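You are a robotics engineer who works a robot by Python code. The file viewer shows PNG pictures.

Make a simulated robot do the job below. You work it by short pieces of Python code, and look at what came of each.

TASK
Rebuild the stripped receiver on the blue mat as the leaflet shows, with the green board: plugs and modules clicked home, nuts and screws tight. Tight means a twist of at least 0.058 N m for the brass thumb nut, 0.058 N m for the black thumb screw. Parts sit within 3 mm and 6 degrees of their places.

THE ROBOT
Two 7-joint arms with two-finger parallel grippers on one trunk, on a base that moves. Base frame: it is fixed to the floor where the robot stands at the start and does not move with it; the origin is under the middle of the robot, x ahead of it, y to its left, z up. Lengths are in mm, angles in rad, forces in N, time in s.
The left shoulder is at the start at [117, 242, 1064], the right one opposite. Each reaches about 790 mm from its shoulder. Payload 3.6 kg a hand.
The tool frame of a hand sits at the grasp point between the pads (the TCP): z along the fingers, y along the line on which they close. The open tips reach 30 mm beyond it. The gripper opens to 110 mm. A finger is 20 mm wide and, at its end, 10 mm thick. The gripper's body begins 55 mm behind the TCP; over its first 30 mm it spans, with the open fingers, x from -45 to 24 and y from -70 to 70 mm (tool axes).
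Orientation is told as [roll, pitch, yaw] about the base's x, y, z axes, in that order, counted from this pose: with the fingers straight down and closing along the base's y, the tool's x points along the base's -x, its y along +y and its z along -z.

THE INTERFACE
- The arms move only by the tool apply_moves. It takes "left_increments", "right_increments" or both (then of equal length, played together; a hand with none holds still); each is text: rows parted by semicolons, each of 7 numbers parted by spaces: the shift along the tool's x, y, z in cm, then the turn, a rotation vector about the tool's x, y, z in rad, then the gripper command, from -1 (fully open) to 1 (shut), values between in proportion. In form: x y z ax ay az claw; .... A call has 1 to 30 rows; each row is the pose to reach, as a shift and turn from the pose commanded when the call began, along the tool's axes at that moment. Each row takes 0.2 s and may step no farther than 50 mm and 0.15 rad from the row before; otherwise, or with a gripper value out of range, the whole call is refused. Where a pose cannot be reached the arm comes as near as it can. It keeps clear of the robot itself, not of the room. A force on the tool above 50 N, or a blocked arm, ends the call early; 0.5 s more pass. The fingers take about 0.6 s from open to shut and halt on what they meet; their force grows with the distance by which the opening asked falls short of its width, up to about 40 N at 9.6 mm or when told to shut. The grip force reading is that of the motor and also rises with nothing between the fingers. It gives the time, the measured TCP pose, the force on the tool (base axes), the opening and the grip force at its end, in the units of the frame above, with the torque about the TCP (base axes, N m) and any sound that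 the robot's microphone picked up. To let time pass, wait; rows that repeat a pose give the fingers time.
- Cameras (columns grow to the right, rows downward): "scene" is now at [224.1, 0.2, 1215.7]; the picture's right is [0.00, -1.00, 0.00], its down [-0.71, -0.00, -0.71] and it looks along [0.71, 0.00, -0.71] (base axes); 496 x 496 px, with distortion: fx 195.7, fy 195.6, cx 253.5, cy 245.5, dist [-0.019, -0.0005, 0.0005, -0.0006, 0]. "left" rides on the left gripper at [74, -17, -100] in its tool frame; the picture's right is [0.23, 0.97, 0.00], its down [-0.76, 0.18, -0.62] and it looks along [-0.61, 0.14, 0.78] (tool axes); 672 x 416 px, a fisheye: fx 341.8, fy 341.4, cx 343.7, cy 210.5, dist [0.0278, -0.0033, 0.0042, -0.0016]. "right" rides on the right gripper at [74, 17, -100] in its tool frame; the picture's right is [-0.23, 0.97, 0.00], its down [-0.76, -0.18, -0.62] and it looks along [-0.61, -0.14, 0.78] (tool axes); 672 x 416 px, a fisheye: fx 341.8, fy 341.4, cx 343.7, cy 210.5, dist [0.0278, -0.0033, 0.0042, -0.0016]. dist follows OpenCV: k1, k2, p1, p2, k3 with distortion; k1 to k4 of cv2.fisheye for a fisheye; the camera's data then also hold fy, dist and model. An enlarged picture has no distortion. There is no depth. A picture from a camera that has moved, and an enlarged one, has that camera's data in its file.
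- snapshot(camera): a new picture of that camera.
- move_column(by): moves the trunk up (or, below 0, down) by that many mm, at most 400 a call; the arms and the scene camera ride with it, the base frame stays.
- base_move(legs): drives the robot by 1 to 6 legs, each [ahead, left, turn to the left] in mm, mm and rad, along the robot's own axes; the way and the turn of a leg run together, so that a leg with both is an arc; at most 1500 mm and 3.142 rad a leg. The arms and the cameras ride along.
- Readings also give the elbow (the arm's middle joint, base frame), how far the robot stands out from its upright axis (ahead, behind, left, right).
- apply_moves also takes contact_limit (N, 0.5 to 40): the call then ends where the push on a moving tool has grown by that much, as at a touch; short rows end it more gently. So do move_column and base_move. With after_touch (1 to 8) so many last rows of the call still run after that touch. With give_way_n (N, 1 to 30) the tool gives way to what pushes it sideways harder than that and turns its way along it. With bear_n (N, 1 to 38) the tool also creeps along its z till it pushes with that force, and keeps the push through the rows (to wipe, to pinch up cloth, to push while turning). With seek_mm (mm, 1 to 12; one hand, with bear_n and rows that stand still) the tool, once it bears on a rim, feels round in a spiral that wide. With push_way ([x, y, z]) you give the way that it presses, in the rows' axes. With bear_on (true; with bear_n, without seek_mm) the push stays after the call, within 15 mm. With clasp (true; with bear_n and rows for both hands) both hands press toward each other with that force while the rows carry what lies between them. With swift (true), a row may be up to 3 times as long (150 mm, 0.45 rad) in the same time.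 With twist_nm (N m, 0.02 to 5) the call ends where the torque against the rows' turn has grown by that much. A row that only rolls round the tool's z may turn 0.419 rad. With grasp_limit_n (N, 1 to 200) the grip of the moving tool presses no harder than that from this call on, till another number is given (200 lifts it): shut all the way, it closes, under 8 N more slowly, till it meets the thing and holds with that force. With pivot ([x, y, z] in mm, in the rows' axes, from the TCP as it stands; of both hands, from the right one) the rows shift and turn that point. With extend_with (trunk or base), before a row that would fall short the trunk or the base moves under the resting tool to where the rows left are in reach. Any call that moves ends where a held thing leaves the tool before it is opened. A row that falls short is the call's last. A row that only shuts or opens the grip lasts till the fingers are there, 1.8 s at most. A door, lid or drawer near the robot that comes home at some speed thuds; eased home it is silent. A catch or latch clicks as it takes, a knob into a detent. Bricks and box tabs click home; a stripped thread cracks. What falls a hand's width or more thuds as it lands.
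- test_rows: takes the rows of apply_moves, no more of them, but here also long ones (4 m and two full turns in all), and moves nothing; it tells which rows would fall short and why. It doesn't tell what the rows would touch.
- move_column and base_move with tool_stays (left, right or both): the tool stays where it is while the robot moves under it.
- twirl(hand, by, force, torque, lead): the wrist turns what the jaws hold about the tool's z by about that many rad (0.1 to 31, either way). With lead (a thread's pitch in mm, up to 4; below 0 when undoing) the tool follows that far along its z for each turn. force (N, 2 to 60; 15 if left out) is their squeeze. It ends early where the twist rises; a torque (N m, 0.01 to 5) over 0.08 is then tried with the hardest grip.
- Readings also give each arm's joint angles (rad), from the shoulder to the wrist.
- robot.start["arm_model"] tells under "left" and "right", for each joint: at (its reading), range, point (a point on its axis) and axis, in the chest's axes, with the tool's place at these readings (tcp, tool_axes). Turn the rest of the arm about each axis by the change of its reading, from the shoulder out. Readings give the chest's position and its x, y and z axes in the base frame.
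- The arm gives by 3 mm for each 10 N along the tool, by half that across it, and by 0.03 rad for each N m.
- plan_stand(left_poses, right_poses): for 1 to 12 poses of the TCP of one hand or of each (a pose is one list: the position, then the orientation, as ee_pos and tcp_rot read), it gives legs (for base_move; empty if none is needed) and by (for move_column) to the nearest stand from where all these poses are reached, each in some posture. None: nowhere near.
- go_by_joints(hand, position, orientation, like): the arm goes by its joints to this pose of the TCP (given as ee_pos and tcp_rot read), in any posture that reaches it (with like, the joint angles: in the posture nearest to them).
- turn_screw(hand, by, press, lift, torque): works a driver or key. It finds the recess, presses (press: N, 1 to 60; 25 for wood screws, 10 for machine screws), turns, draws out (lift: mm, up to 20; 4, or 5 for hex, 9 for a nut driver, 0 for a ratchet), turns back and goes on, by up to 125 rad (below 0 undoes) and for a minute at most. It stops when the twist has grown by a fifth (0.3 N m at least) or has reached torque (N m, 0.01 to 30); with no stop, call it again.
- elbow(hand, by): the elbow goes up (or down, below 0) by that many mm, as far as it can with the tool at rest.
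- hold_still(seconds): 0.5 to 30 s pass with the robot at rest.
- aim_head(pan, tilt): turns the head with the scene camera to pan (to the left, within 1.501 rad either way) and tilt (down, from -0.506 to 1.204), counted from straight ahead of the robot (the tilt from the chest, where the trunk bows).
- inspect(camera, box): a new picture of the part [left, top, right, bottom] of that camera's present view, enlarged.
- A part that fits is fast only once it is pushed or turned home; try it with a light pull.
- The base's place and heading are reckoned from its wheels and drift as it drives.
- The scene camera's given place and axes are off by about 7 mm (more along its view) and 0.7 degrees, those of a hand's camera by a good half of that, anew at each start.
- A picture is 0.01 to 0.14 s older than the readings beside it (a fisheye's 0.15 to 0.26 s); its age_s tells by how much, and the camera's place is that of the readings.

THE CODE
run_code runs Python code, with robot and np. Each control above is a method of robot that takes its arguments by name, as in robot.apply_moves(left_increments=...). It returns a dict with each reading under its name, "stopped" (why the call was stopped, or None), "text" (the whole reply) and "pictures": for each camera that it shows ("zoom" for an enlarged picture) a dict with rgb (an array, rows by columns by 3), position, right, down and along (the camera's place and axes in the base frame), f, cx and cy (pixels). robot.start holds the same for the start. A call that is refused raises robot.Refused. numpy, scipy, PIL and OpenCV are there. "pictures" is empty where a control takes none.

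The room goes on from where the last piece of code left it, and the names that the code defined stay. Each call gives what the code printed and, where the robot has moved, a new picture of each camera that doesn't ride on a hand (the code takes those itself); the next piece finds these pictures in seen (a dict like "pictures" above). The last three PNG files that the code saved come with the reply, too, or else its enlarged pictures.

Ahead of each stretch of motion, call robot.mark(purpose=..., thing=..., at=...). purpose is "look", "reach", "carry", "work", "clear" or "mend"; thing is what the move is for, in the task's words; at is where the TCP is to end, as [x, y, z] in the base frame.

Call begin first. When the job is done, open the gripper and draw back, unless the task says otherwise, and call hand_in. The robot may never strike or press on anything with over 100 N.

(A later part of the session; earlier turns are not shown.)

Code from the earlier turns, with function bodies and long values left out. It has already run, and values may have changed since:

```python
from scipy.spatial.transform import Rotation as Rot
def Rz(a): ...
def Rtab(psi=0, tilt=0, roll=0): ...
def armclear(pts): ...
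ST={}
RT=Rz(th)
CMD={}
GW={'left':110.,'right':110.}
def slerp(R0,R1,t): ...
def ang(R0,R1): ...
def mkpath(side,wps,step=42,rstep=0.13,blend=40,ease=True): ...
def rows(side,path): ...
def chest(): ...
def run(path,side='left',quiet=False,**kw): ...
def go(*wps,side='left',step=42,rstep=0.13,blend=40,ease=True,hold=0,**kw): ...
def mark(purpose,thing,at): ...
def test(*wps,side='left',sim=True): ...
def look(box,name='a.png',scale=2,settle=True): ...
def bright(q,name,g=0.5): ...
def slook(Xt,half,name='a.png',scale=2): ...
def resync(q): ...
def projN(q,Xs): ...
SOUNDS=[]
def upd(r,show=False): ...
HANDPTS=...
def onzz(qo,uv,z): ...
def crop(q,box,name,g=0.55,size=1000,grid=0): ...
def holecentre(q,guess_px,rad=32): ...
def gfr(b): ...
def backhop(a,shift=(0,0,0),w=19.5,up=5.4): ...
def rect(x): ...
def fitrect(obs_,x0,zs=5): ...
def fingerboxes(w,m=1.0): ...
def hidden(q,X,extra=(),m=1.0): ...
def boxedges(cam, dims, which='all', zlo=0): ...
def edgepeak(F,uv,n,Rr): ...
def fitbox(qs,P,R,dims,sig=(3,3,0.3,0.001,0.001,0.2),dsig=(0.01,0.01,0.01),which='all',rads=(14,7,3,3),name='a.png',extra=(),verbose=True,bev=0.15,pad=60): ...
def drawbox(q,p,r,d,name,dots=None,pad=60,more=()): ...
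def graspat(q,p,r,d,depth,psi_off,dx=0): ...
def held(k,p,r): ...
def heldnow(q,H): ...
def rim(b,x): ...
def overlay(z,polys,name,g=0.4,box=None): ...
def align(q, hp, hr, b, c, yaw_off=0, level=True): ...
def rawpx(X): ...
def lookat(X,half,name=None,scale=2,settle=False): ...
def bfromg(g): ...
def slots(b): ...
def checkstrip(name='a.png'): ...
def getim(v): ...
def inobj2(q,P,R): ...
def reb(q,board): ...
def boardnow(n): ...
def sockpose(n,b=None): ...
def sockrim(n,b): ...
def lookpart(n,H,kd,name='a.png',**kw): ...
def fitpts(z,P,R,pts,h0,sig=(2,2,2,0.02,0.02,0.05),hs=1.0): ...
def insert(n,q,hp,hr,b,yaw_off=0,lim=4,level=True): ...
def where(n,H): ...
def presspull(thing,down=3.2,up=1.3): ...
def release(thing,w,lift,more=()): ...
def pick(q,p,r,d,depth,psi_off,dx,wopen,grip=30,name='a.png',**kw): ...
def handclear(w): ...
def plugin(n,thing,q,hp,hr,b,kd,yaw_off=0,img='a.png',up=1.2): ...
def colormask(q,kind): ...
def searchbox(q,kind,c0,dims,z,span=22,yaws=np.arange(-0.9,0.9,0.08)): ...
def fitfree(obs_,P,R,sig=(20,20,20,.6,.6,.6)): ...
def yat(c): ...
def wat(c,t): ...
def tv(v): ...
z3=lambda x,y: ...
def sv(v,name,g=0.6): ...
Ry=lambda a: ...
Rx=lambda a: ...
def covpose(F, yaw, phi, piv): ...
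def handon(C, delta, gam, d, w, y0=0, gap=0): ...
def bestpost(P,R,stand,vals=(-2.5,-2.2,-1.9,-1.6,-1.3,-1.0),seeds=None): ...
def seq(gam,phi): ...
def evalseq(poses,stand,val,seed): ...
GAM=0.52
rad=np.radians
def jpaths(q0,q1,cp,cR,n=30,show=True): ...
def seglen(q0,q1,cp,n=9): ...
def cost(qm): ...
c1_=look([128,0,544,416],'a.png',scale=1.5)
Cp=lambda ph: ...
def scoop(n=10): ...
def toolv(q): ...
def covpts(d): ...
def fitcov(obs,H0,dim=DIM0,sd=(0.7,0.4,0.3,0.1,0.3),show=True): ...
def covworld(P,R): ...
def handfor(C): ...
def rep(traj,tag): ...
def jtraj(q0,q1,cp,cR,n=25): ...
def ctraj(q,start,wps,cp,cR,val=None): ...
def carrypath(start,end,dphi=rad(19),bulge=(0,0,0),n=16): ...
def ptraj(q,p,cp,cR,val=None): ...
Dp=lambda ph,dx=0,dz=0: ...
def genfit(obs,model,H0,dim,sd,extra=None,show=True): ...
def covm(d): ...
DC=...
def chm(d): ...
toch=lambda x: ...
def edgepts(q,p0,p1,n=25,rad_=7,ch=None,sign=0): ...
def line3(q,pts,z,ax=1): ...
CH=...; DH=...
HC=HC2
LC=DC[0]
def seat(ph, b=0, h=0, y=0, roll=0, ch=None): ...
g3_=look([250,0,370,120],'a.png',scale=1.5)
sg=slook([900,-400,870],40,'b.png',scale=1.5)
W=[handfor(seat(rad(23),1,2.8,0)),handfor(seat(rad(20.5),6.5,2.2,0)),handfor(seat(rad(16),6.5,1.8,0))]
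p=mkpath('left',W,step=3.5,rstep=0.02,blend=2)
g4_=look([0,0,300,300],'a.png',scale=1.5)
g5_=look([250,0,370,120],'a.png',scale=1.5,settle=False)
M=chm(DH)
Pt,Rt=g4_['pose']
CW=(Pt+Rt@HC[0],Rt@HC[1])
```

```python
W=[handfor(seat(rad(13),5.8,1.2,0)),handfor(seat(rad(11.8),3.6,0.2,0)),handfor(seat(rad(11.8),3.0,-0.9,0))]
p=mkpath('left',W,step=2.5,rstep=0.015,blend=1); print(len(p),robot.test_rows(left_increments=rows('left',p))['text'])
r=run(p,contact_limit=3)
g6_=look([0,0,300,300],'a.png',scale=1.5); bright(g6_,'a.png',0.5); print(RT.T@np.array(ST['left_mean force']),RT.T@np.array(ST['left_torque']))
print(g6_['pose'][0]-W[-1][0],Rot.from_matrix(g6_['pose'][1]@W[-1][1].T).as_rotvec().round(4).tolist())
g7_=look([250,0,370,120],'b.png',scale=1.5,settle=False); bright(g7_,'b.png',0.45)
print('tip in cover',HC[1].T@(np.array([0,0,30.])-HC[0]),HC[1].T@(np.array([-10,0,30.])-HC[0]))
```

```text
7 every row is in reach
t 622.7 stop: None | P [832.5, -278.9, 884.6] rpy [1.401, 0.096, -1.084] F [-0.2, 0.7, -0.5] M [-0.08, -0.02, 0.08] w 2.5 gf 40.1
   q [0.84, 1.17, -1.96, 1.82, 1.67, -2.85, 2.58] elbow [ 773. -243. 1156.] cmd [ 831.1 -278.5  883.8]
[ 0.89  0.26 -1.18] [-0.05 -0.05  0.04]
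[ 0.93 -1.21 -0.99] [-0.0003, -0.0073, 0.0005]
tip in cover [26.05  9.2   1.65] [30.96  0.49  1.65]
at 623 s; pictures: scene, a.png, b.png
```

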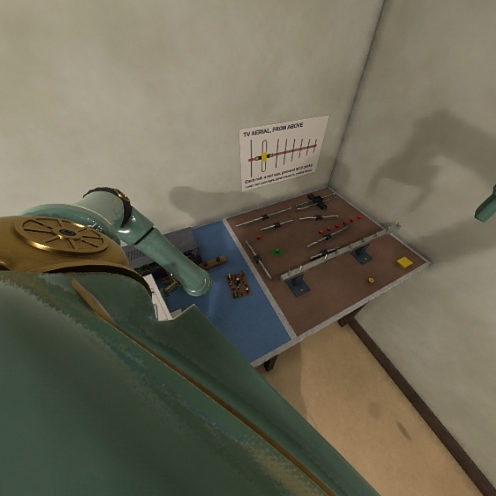

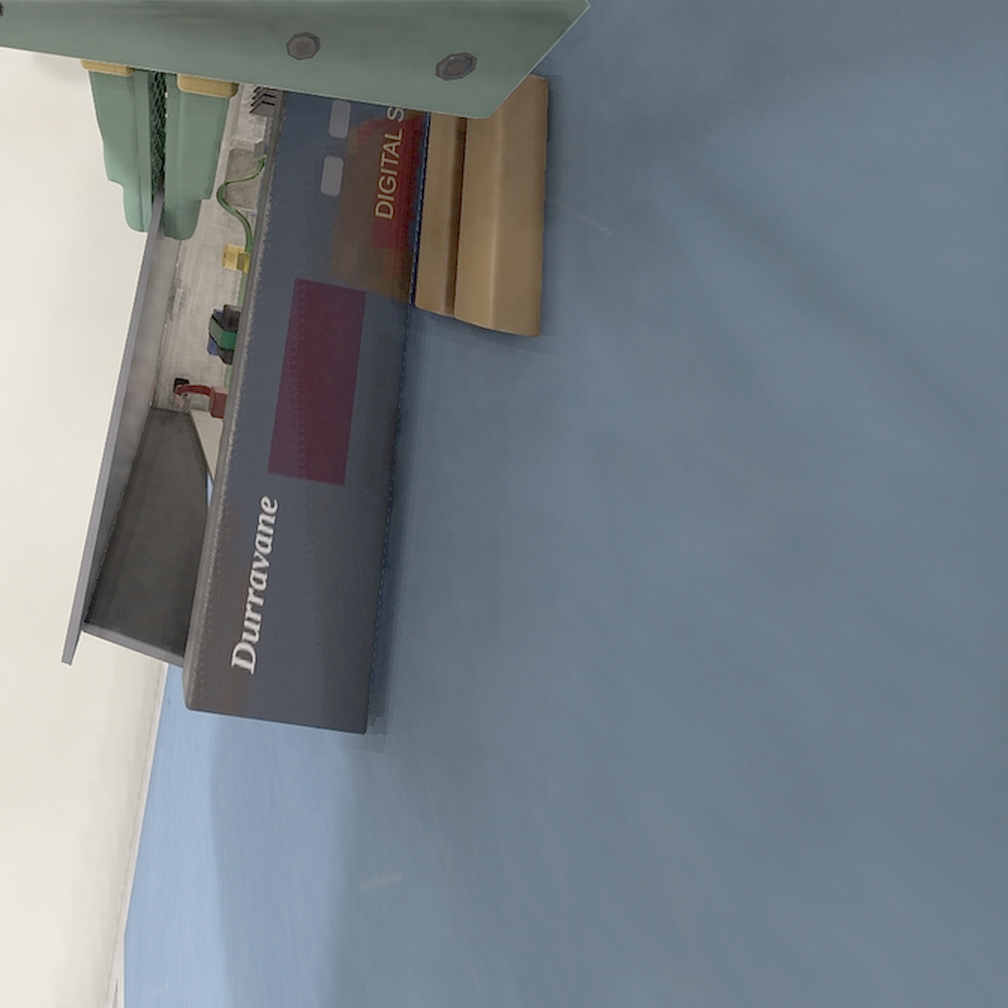

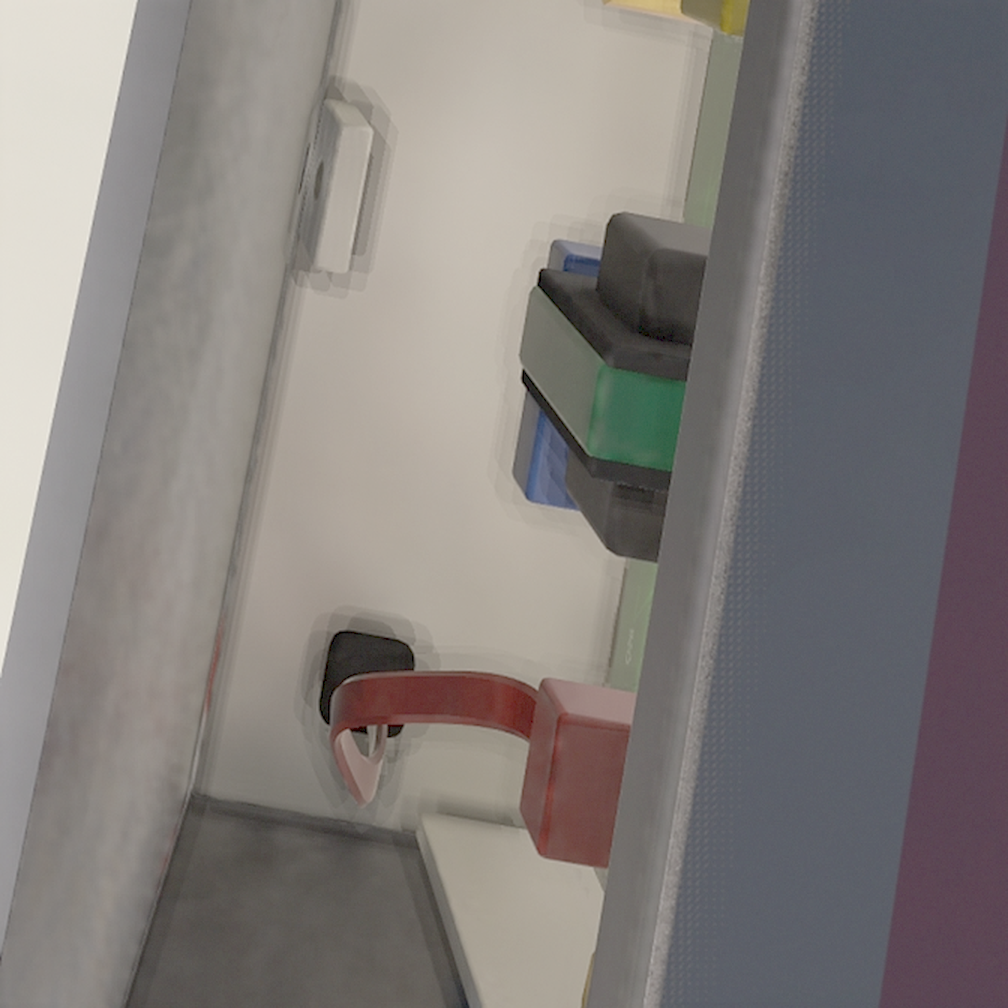

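```python
m9=crop(g6_,(160,660,400,760),'a.png',g=0.5,size=1200)
p0e=edgepts(g6_,(413,310),(368,725),rad_=5); 
obs3=[(g7_,'hL',(319,180),2.5),(g7_,'bw',(204,793),4),(g7_,'sw',(420,836),4),(g6_,'pf',(187,709),1.5),(g6_,'p0',(366,734),1.5),(g7_,'PB',(749,0),3),(g7_,'PB',(601,940),3)]
CH2,_=genfit(obs3,chm,CH,DH,(0.1,)*8,lambda P,R,d:[R[2,0]/0.004,R[2,1]/0.004,(R[1,0]+0.019)/0.004,*((P-CH[0])/1.5)])
print(CH2[0]-CH[0],Rot.from_matrix(CH2[1]).as_euler('ZYX').round(4).tolist())
Pt,Rt=g6_['pose']; CW=(Pt+Rt@HC[0],Rt@HC[1]); print('edge in chassis',CH2[1].T@(CW[0]-CH2[0]),Rot.from_matrix(CH2[1].T@CW[1]).as_euler('ZYX').round(4).tolist(),'back',CH2[1].T@(CW[0]+CW[1]@[LC,0,0]-CH2[0]))
```

```text
a.png origin (160, 660) scale 5.0
 res [0.9, 0.3, -1.3, 0.4, -0.5, -0.7, -0.4, -0.0, 0.6, -0.0, 0.1, -0.1, 0.1, -0.1, 0.0, 0.1, 0.0, -0.1, 0.0, -0.1, -0.4, -1.0, -0.2, 0.8, -0.3, -0.0]
 dims [149.22, 156.58, 130.09, 25.65, 132.2, 49.22, 7.29, -0.6] sd [0.37, 0.523, 0.234, 0.002, 0.002, 0.003, 0.1, 0.099, 0.097, 0.098, 0.099, 0.098, 0.1, 0.097]
[ 1.2  -0.49 -0.06] [-0.0199, 0.0016, -0.0038]
edge in chassis [ 6.54 -0.83 30.01] [0.0014, 0.1953, 0.0034] back [162.19  -0.62  -0.78]
at 623 s; pictures: a.png
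```

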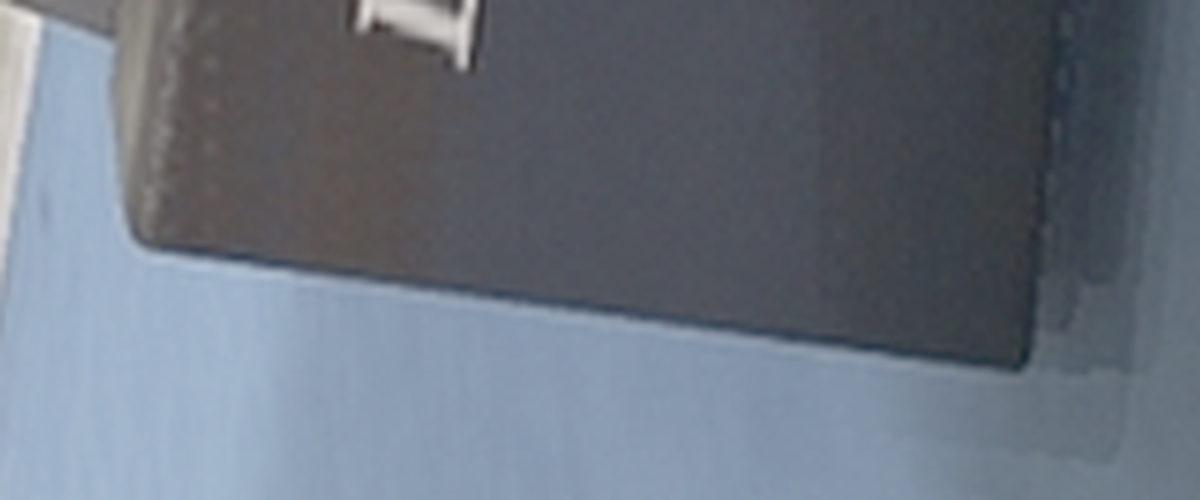

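```python
CMD['left']=g6_['pose']; GW['left']=3
CHL=(CH2[0],Rz(-0.0199))
ytip=9.2-0.6
def relpose(e,h,s,thd,w):
    d=(s-5)/np.cos(GAM); P,R=handon((CHL[0]+CHL[1]@[e,0,h],CHL[1]),rad(thd),GAM,d,w,ytip-np.sin(GAM)*d); return P,R,w
P0_=relpose(6.5,30,31,11.2,3.0); print(P0_[0]-CMD['left'][0],ang(P0_[1],CMD['left'][1]))
K=[(6.5,30,31,11.2,3),(6.2,29.7,30.5,12,8),(5.7,29.2,29.3,13.8,13),(5,28.2,26.5,17,17),(4,26.5,22,21,19),(3.2,24.4,18,26,20),(2.5,22,14,31,20),(1.9,19,11,36,20),(1.3,15,8,40,20),(1.0,11,5.3,42,20),(0.8,7.3,2.8,42,20),(0.8,4.0,0.5,42,20),(0.8,1,-2,42,20),(0.8,-2,-5,42,20)]
p=[relpose(*k_) for k_ in K[1:]]
cpU,cRU=chest(); tr,qs,me=ptraj(np.array(ST['left_joint angles']),p,cpU,cRU); print([round(armclear(t[2])) for t in tr],qs[-1].round(2),robot.test_rows(left_increments=rows('left',p))['text'])
mark('carry','cover',p[-1][0])
r=run(p[:9],contact_limit=4.5)
g8_=look([0,0,300,300],'a.png',scale=1.5); bright(g8_,'a.png',0.5); print(RT.T@np.array(ST['left_mean force']),RT.T@np.array(ST['left_torque']))
g9_=look([270,100,420,250],'b.png',scale=1.5,settle=False); bright(g9_,'b.png',0.5)
print(g8_['pose'][0]-p[8][0])
```

```text
[-0.05 -0.06 -0.07] 0.006272194926353836
[96, 95, 92, 89, 87, 87, 88, 90, 91, 90, 90, 89, 87] [ 0.86  1.38 -1.8   2.06  1.33 -2.18  1.7 ] every row is in reach
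t 625.4 stop: None | P [814.3, -279.5, 887.7] rpy [0.896, 0.341, -1.194] F [0.4, -0.0, -0.4] M [-0.02, -0.0, -0.02] w 19.6 gf 0.1
   q [0.91, 1.41, -1.83, 2.07, 1.31, -2.15, 1.65] elbow [ 784. -196. 1209.] cmd [ 813.8 -279.4  886.9]
[ 0.06  0.08 -0.02] [ 0.03 -0.03 -0.01]
[-0.01  0.42  0.16]
at 626 s; pictures: scene, a.png, b.png
```

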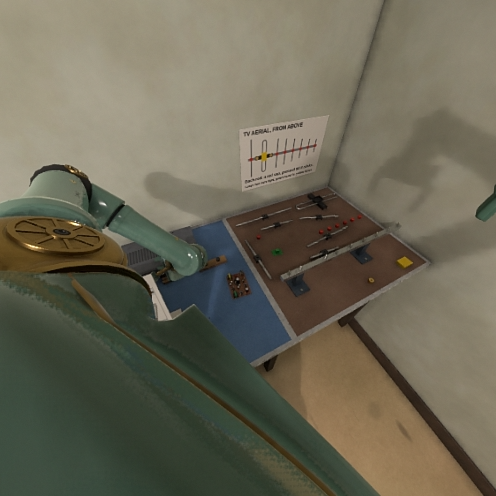

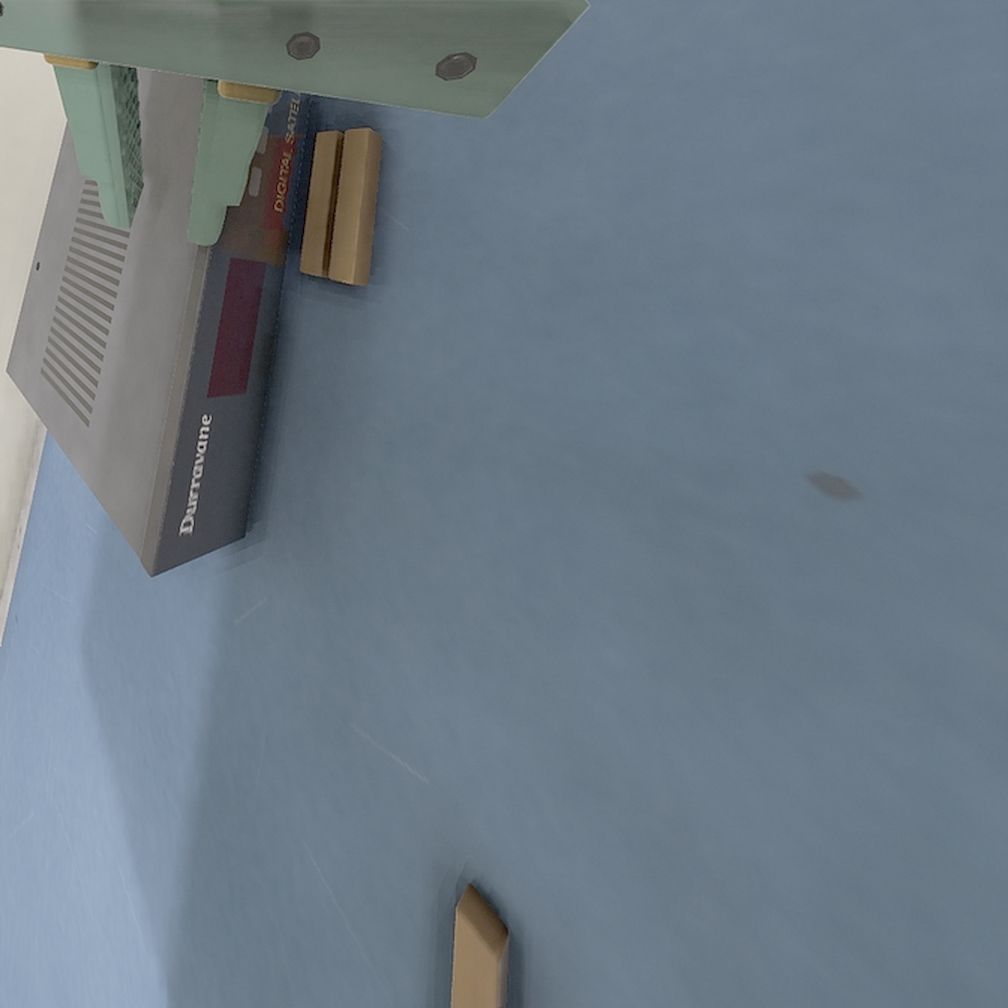

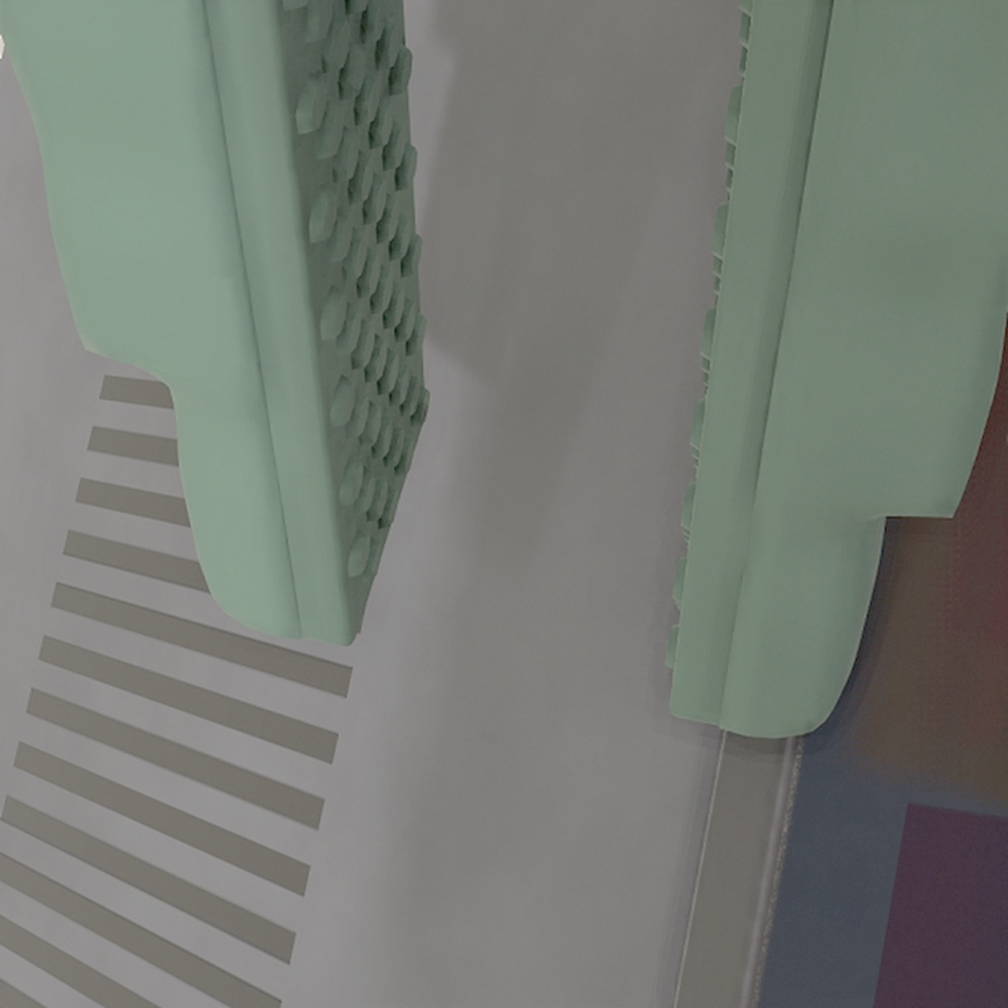

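```python
h1v=lookat(CHL[0]+CHL[1]@[149,60,3],16,'a.png',scale=1.5); bright(h1v,'a.png',0.55)
h2v=lookat(CHL[0]+CHL[1]@[0,50,0],30,'b.png',scale=1.5); bright(h2v,'b.png',0.55)
m12=crop(g8_,(110,500,280,600),'c.png',g=0.5,size=1190)
print(SOUNDS[-3:])
```

```text
c.png origin (110, 500) scale 7.0
[(526.2, 'heard: snap'), (550.3, 'heard: snap'), (563.2, 'heard: snap')]
at 626 s; pictures: a.png, b.png, c.png
```

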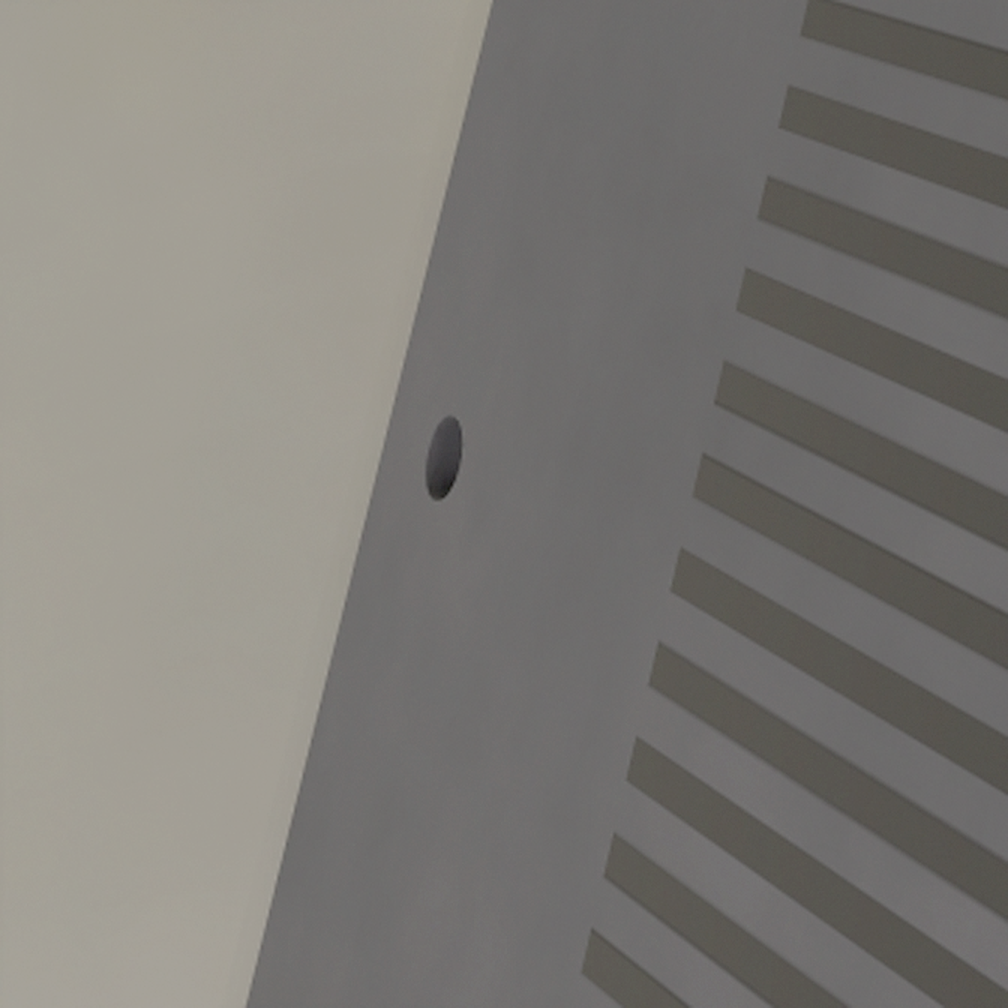

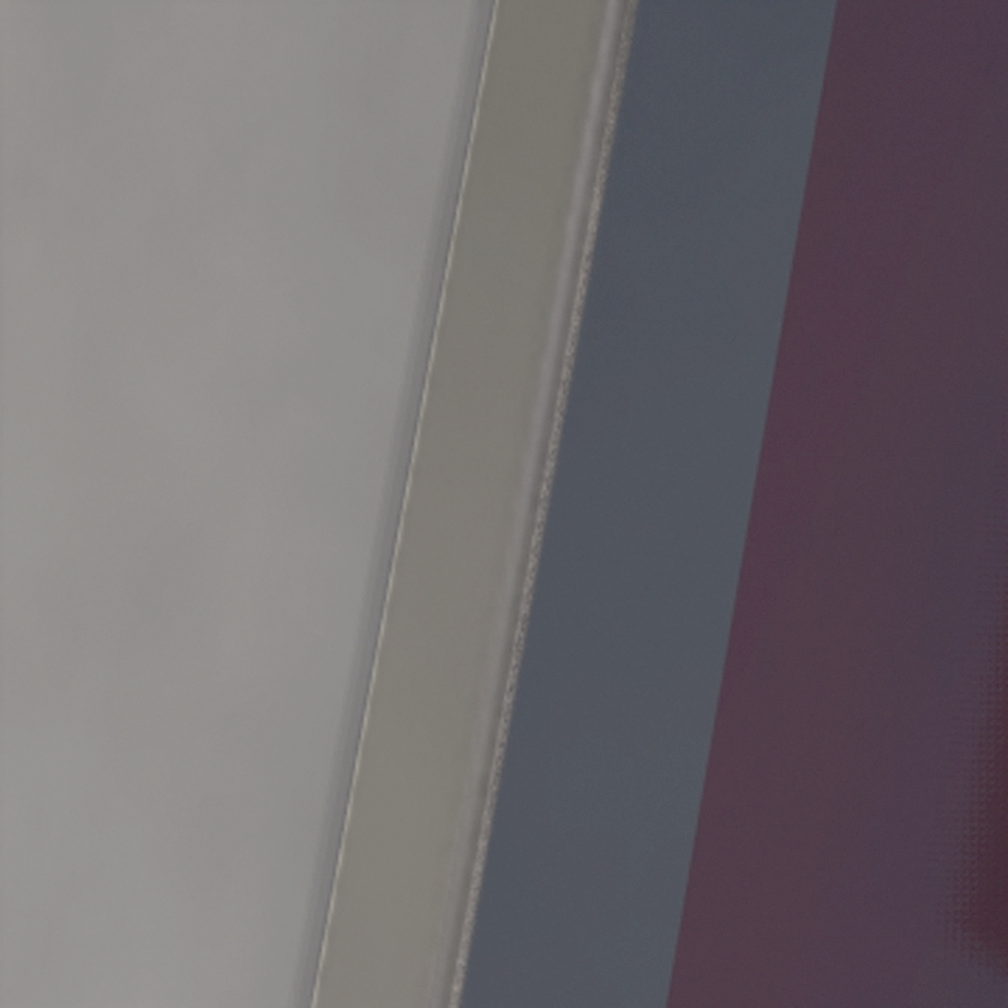

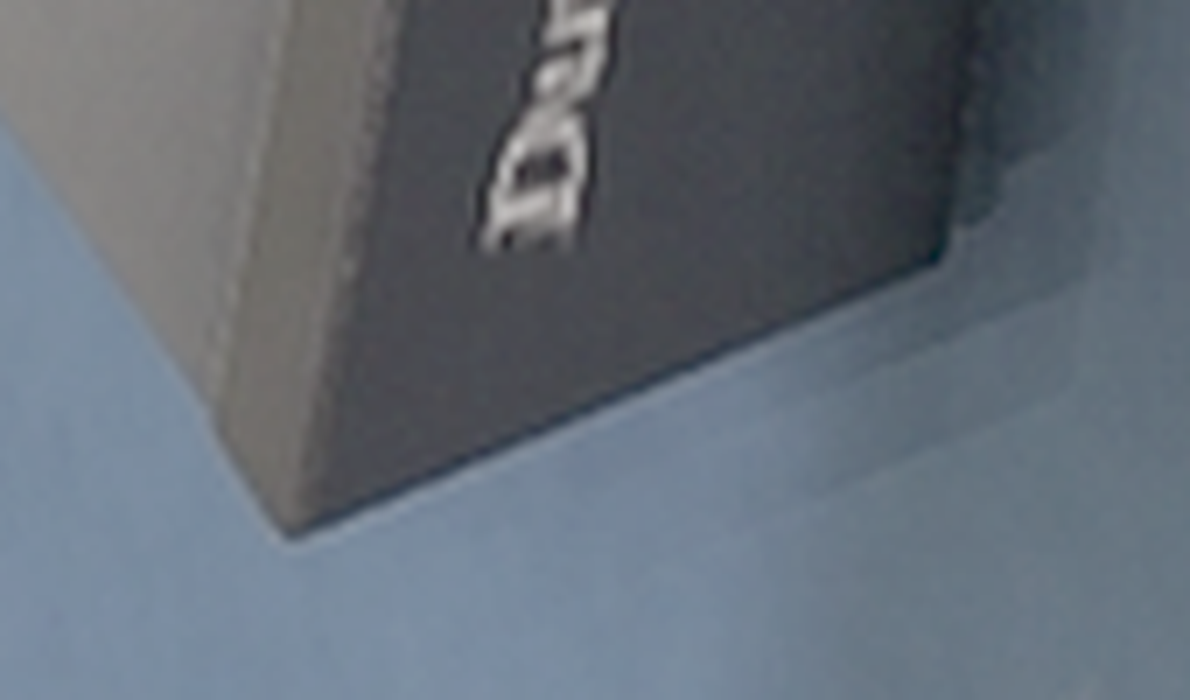

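```python
inch=lambda X:(CHL[1].T@(np.array(X)-CHL[0])).round(1).tolist()
print('band',inch(onzz(h2v,(408,480),851.3)),inch(onzz(h2v,(549,480),851.3)))
for z in (854.3,851,848): print(z,'hole',inch(onzz(h1v,(444,458),z)),'back edge',inch(onzz(h1v,(372,500),z)),'back corner',inch(onzz(g8_,(7,371),z)),'vent',inch(onzz(g8_,(89,426),z)),inch(onzz(g8_,(41,371),z)),'left edge at panel',inch(onzz(g8_,m12(214,410),z)))
hv=look([215,0,465,250],'a.png',scale=1.5,settle=False); bright(hv,'a.png',0.55)
sg=slook([900,-370,850],45,'b.png',scale=1.5); bright(sg,'b.png',0.55)
print('vent ref',[ (round(186.7-p_[1],1),round(p_[0]-823,1)) for p_ in (onzz(c1_,(441,949),840.3),onzz(c1_,(360,862),840.3),onzz(c1_,(509,606),840.3),onzz(c1_,(422,586),840.3))])
```

```text
band [6.4, 54.2, 0.0] [-1.6, 51.4, 0.0]
854.3 hole [162.2, 60.9, 3.0] back edge [174.7, 66.8, 3.0] back corner [170.6, 135.4, 3.0] vent [52.2, 110.1, 3.0] [116.2, 112.8, 3.0] left edge at panel [2.3, 127.4, 3.0]
851 hole [170.8, 62.5, -0.3] back edge [183.8, 68.5, -0.3] back corner [179.5, 139.2, -0.3] vent [57.5, 113.2, -0.3] [123.5, 115.9, -0.3] left edge at panel [5.9, 131.0, -0.3]
848 hole [178.7, 63.9, -3.3] back edge [192.0, 70.1, -3.3] back corner [187.6, 142.8, -3.3] vent [62.2, 116.0, -3.3] [130.0, 118.8, -3.3] left edge at panel [9.2, 134.3, -3.3]
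vent ref [(np.float64(50.3), np.float64(114.7)), (np.float64(111.0), np.float64(114.3)), (np.float64(50.0), np.float64(-2.5)), (np.float64(109.4), np.float64(-2.2))]
at 626 s; pictures: a.png, b.png
```

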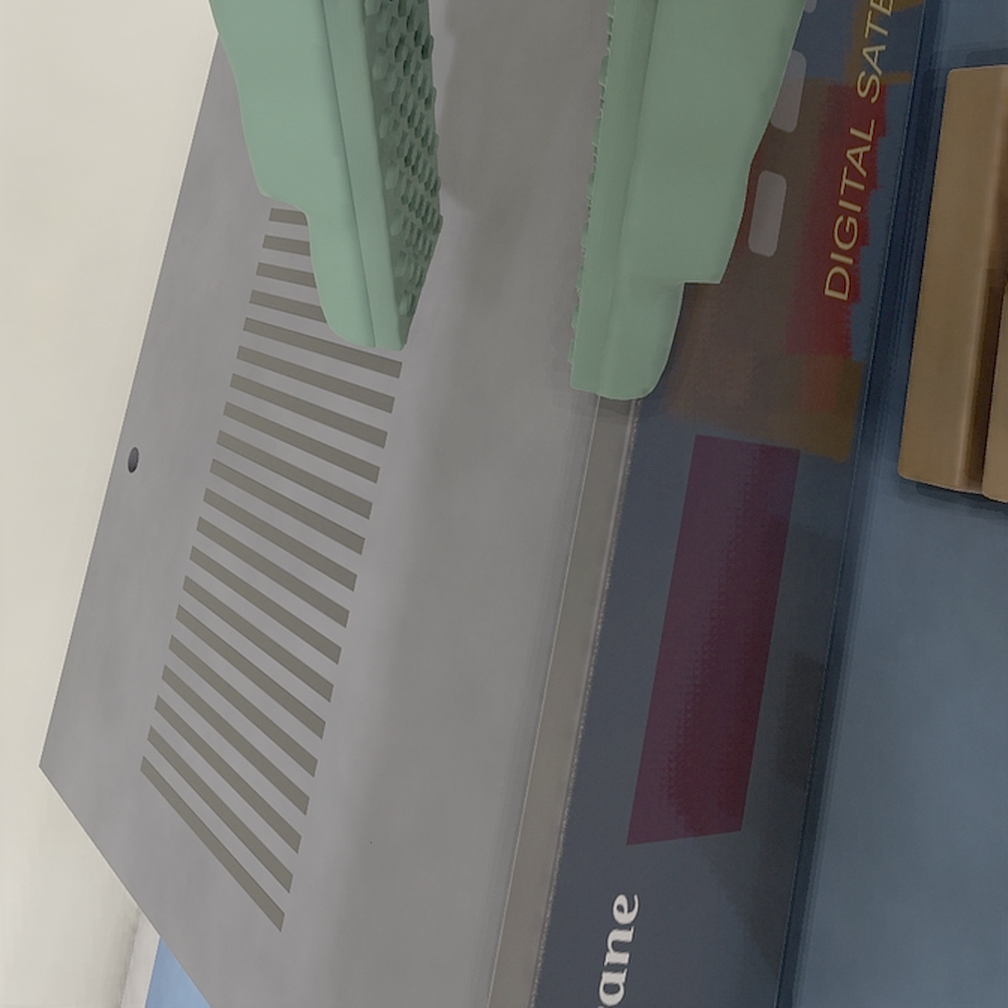

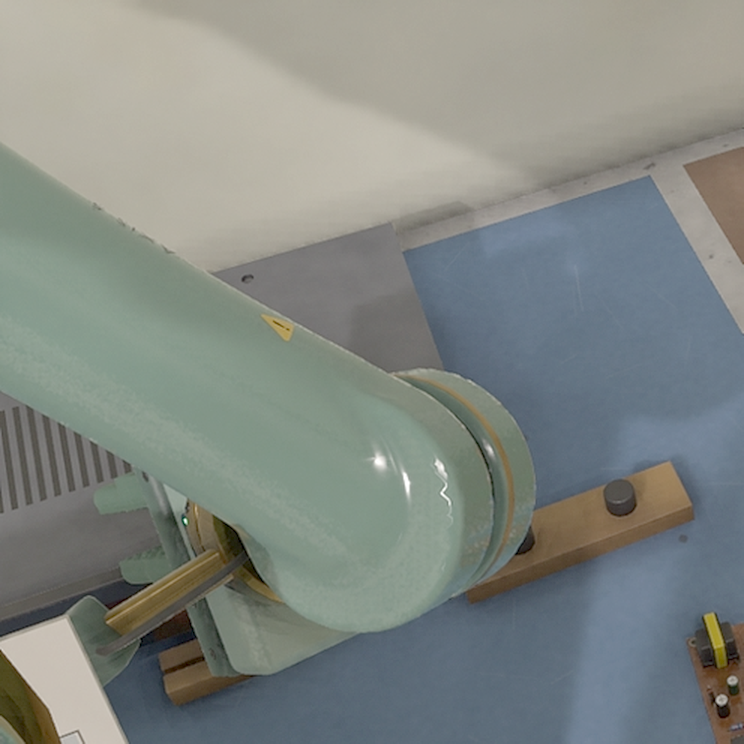

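```python
def covt(d): return dict(hole=(148.4,60.1,3),bc=(158.7,133.15,3),v1=(50.3,114.5,3),v2=(110.3,114.5,3),v3=(110.3,-2.3,3),BE=((158.7,0,3),(158.7,100,3)),LE=((0,133.15,3),(150,133.15,3)),V2=((110.3,0,3),(110.3,100,3)),V1=((50.3,0,3),(50.3,100,3)),hr=(148.4,-60.1,3),rc=(158.7,-133.15,3))
obs4=[(hv,'hole',(133,460),1),(hv,'bc',(39,766),1),(hv,'v1',(281,931),1.5),(hv,'v2',(140,770),1.5),(hv,'v3',(273,207),2),(hv,'BE',(217,38),1),(hv,'LE',(208,1005),1),(hv,'V1',(402,363),1.5),(g8_,'LE',m12(210,400),0.7),(h1v,'hole',(444,458),3)]
CV,_=genfit(obs4,covt,(CHL[0]+[9,0,-4],CHL[1]),np.zeros(1),(1,))
pbe=edgepts(h2v,(497,0),(312,1005),rad_=8)
obs5=[(g8_,'pf',m12(290,545),0.7),(g8_,'p0',m12(943,258),0.8),(g8_,'pb',m12(214,425),0.8),(h2v,'PB',pbe[0],4),(h2v,'PB',pbe[-1],4),(hv,'P0',(922,5),2),(hv,'P0',(779,1005),2)]
CH3,D3=genfit(obs5,chm,CH2,DH,(0.1,0.1,0.1,0.1,0.3,0.3,0.3,0.1),lambda P,R,d:[R[2,0]/0.003,R[2,1]/0.003,(R[1,0]+0.019)/0.006,*((P-CH2[0])/2.5)])
print('chassis',CH3[0].round(1),Rot.from_matrix(CH3[1]).as_euler('ZYX').round(4).tolist())
rl=lambda x:(CH3[1].T@(CV[0]+CV[1]@np.array(x,float)-CH3[0])).round(1).tolist()
print('cover euler',Rot.from_matrix(CH3[1].T@CV[1]).as_euler('ZYX').round(4).tolist(),'front L/M/R',rl((0,133,0)),rl((0,0,0)),rl((0,-133,0)),'back L/R',rl((158.7,133,0)),rl((158.7,-133,0)),'skirt front bottom',rl((9,131,-37.2)))
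print('scene: right hole',inch(onzz(sg,(247,279),854.5)),'corner',inch(onzz(sg,(392,224),855)))
```

```text
res [-0.1, -1.2, -0.4, 0.5, -1.6, 2.3, -1.8, 1.7, -1.4, -0.1, 1.5, -2.8, -1.0, -0.5, 0.2, -0.4, 0.0]
 dims [0.0] sd [0.481, 0.485, 0.426, 0.002, 0.002, 0.003, 1.0]
 res [-0.4, -0.1, 1.3, 0.4, -1.0, -0.4, -0.0, 0.8, 0.1, -1.0, 0.0, 0.0, 0.0, 0.0, 0.0, -0.1, 0.1, -0.0, 0.2, -0.6, 0.7, 0.1, 0.1, -0.1]
 dims [149.22, 156.59, 130.09, 25.63, 132.2, 49.21, 7.31, -0.6] sd [0.868, 0.964, 0.882, 0.003, 0.003, 0.003, 0.1, 0.1, 0.1, 0.1, 0.298, 0.278, 0.213, 0.099]
chassis [ 825.6 -273.   851.1] [-0.0147, -0.0005, -0.0017]
cover euler [-0.0042, -0.0526, 0.0063] front L/M/R [7.8, 132.1, -4.6] [7.2, -0.9, -5.4] [6.7, -133.9, -6.3] back L/R [166.2, 131.4, 3.7] [165.2, -134.6, 2.1] skirt front bottom [18.7, 130.3, -41.3]
scene: right hole [159.2, -57.7, 3.2] corner [167.9, -132.3, 3.7]
at 626 s; pictures: none, as the robot has not moved
```

```python
CHL=(CH3[0],Rz(-0.018))
Rpush=Rtab(-0.018,0.10)
print('wrist offset',(-190*Rpush[:,2]).round(0),'cam side',Rpush[:,0].round(2))
def pushpose(X,z,Y=0): 
    c=CHL[0]+CHL[1]@[X,Y,z]; return c-Rpush@[10,0,30]
print('edge heights',(Rpush@[10,0,30])[2],(Rpush@[-10,0,30])[2])
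Pp=pushpose(163.3,18); print(Pp)
resync(hv)
Pn,Rn=CMD['left']
W=[(Pn-14*Rn[:,2]+[0,0,12],),([880,-278,925],slerp(Rn,Rpush,0.55),10),(Pp+[-15,0,8],Rpush,0),(Pp,)]
test(*W); p=mkpath('left',W); print(len(p),min((P+HANDPTS@R.T)[:,2].min() for P,R,g in p[1:]),max((P+HANDPTS@R.T)[:,0].max() for P,R,g in p))
s0_=slook([840,-340,840],40,'a.png',scale=1.5)
```

```text
wrist offset [-19.   0. 189.] cam side [-0.99  0.02 -0.1 ]
edge heights -30.848459124809054 -28.85179079187249
[ 995.85 -276.09  899.97]
test: every row is in reach
 sim: err 0.0 q [1.15, 1.63, -1.78, 1.22, 2.08, -0.98, 0.97] elbow [ 777. -150. 1257.] d 526 leaflet clearance 90
14 869.1202387768592 1033.6313070792423
at 626 s; pictures: scene, a.png
```

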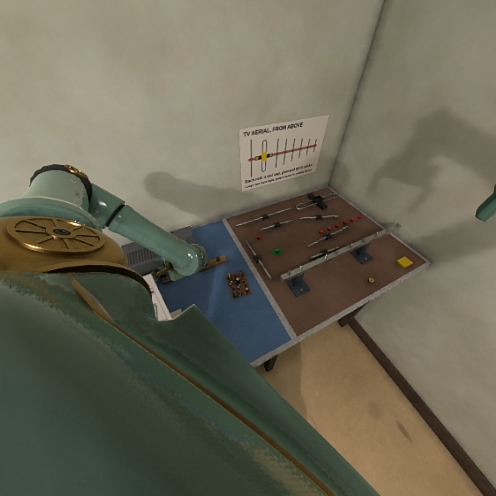

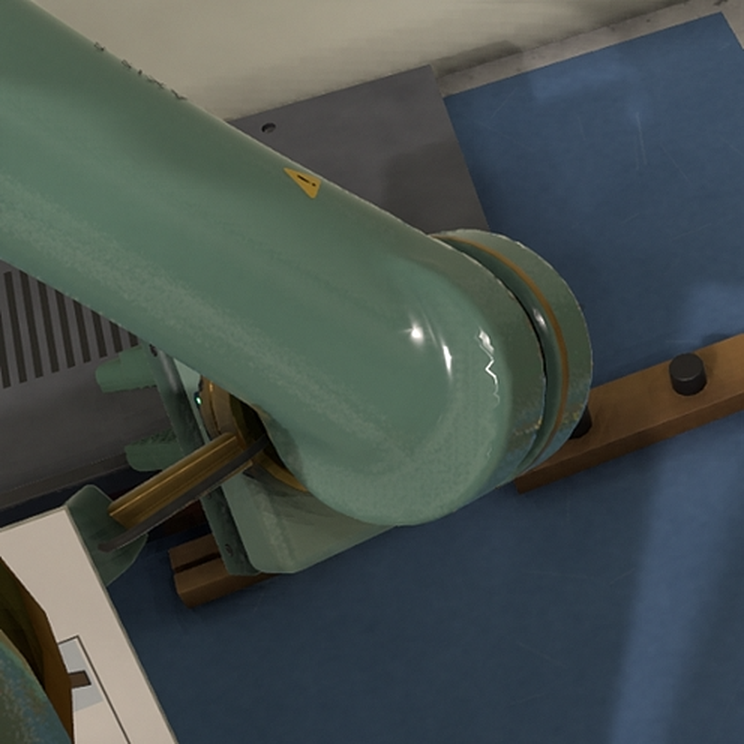

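```python
mark('mend','cover',pushpose(157,3))
r=go(*W,step=32,blend=25)
i1=look([128,0,544,416],'a.png',scale=1.5); bright(i1,'a.png',0.55)
i2=look([270,100,420,250],'b.png',scale=1.5,settle=False); bright(i2,'b.png',0.55)
s0_=slook([860,-340,845],40,'c.png',scale=1.5); bright(s0_,'c.png',0.6)
print(i1['pose'][0],i1['meas'][0],CMD['left'][0])
```

```text
t 629.4 stop: None | P [995.3, -274.3, 901.3] rpy [-0.001, -0.102, -0.012] F [0.3, 1.1, -0.6] M [0.03, 0.01, -0.01] w 0.0 gf 31.0
   q [1.08, 1.63, -1.72, 1.23, 2.08, -0.97, 0.98] elbow [ 776. -150. 1260.] cmd [ 995.9 -276.1  900. ]
[ 996.32 -274.14  900.38] [ 995.49 -274.6   901.6 ] [ 995.85 -276.09  899.97]
at 630 s; pictures: scene, a.png, b.png, c.png
```

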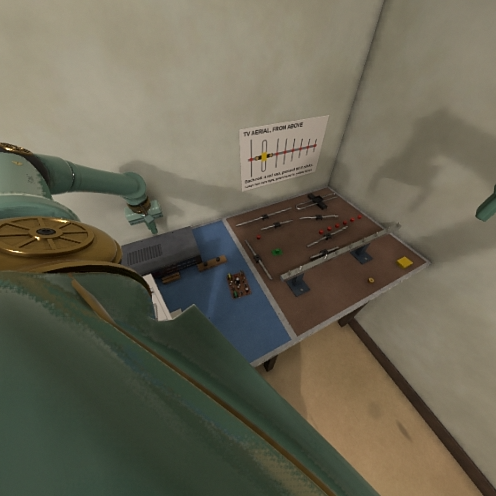

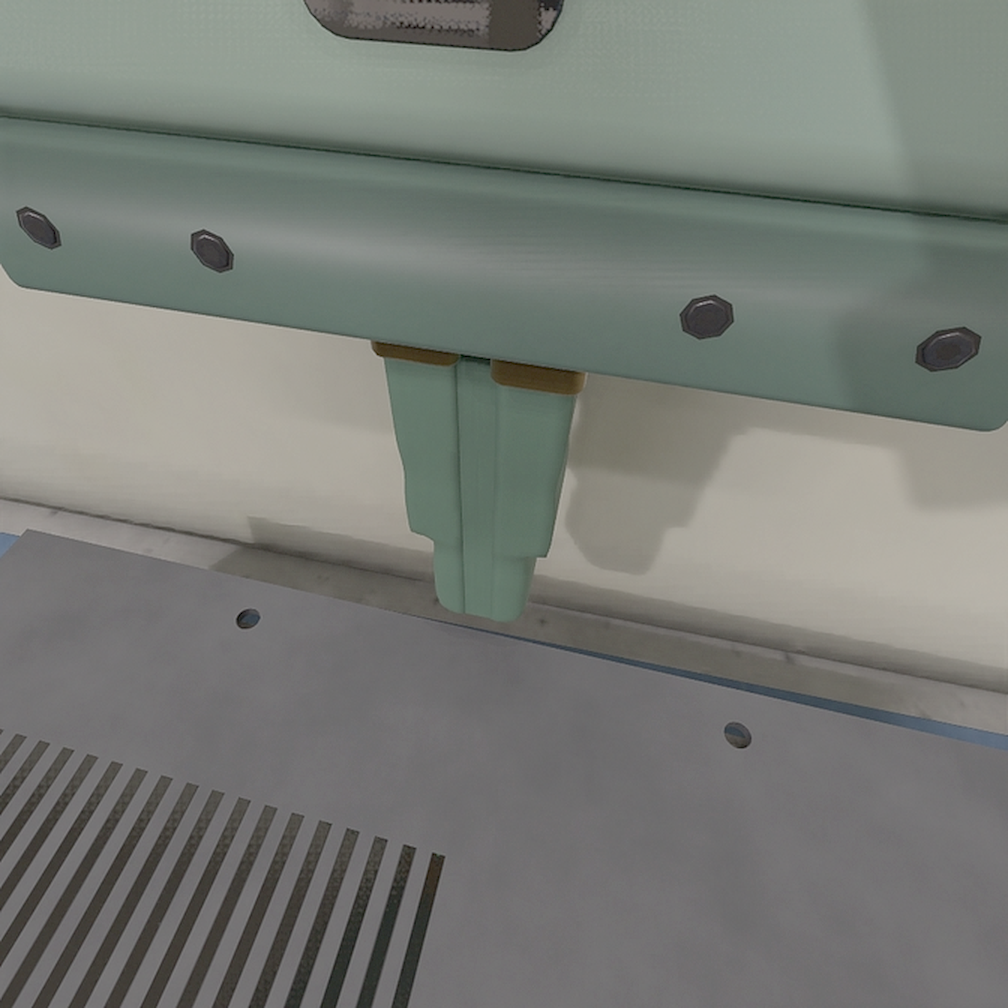

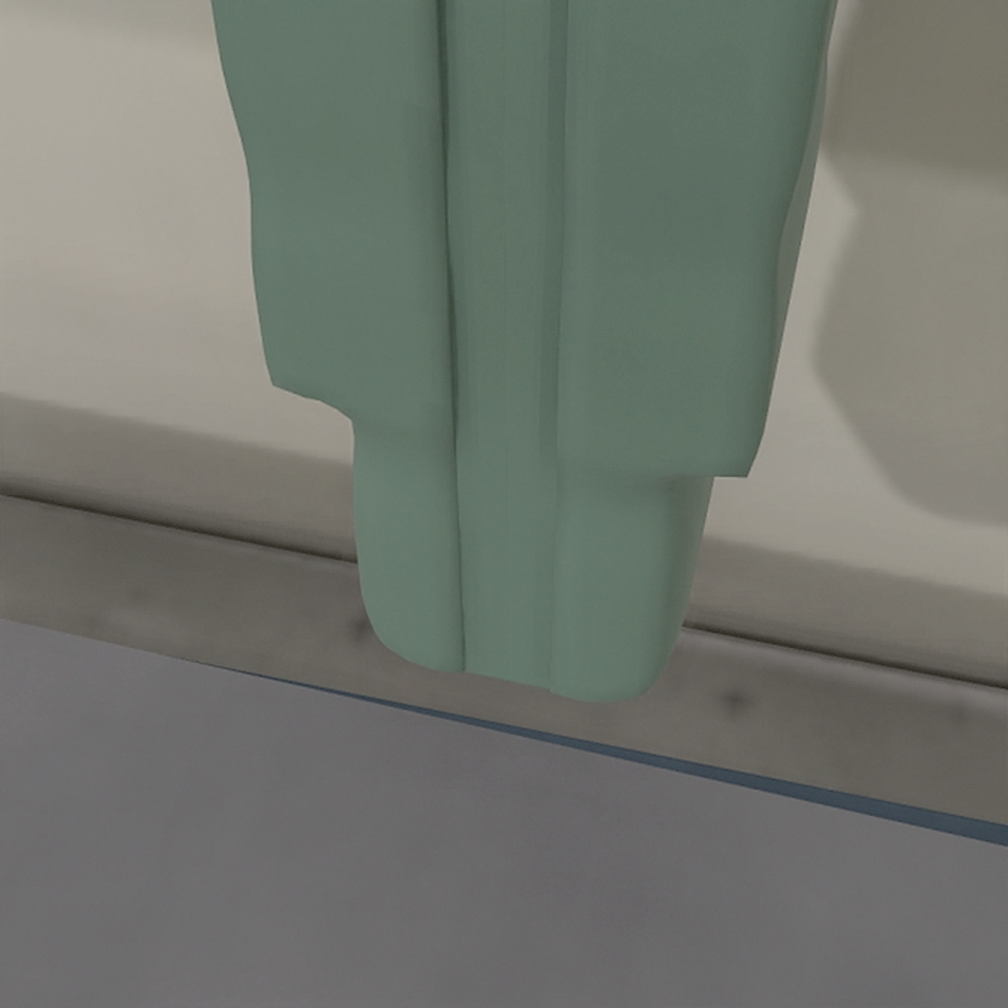

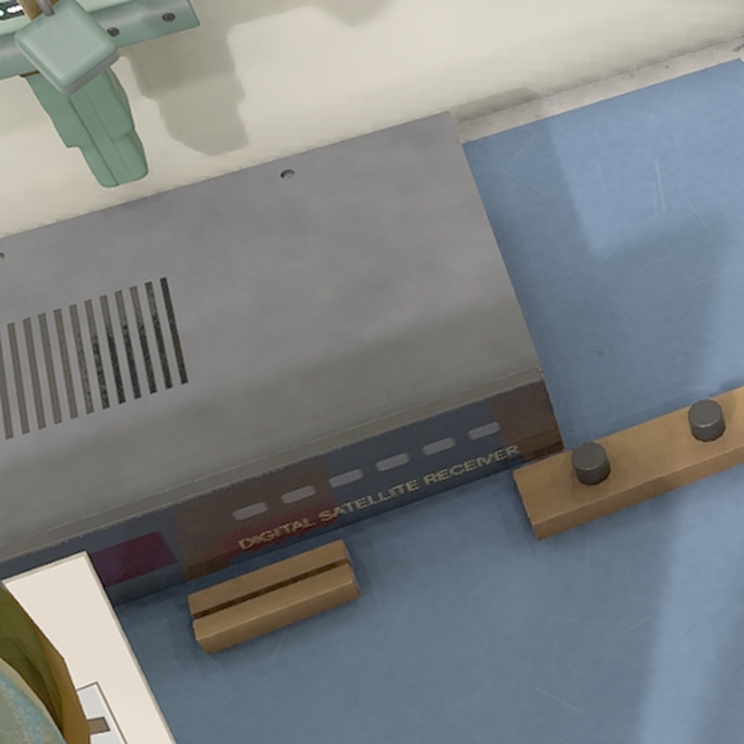

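```python
zt=855.3
hL,hR=onzz(i1,(248,618),zt),onzz(i1,(737,735),zt); print(hL,hR,np.linalg.norm(hL-hR))
print('back edge',onzz(i2,(5,619),zt),onzz(i2,(1005,846),zt),onzz(i1,(27,530),zt),'wall foot',onzz(i2,(1005,688),800.2),onzz(i2,(5,495),800.2))
jL=lookat(hL,16,'a.png',scale=1.5); bright(jL,'a.png',0.55)
jR=lookat(hR,16,'b.png',scale=1.5); bright(jR,'b.png',0.55)
sF0=slook([828,-380,848],14,'c.png',scale=1.5); bright(sF0,'c.png',0.55)
Pt,Rt=i1['pose']; print('tip front edge',Pt+Rt@[10,0,30])
```

```text
[ 984.49 -215.75  855.3 ] [ 981.31 -335.99  855.3 ] 120.27979225081764
back edge [ 995.45 -234.43  855.3 ] [ 993.59 -308.95  855.3 ] [ 997.08 -141.55  855.3 ] wall foot [1046.13 -315.84  800.2 ] [1045.83 -206.15  800.2 ]
tip front edge [ 989.55 -274.08  869.49]
at 630 s; pictures: a.png, b.png, c.png
```

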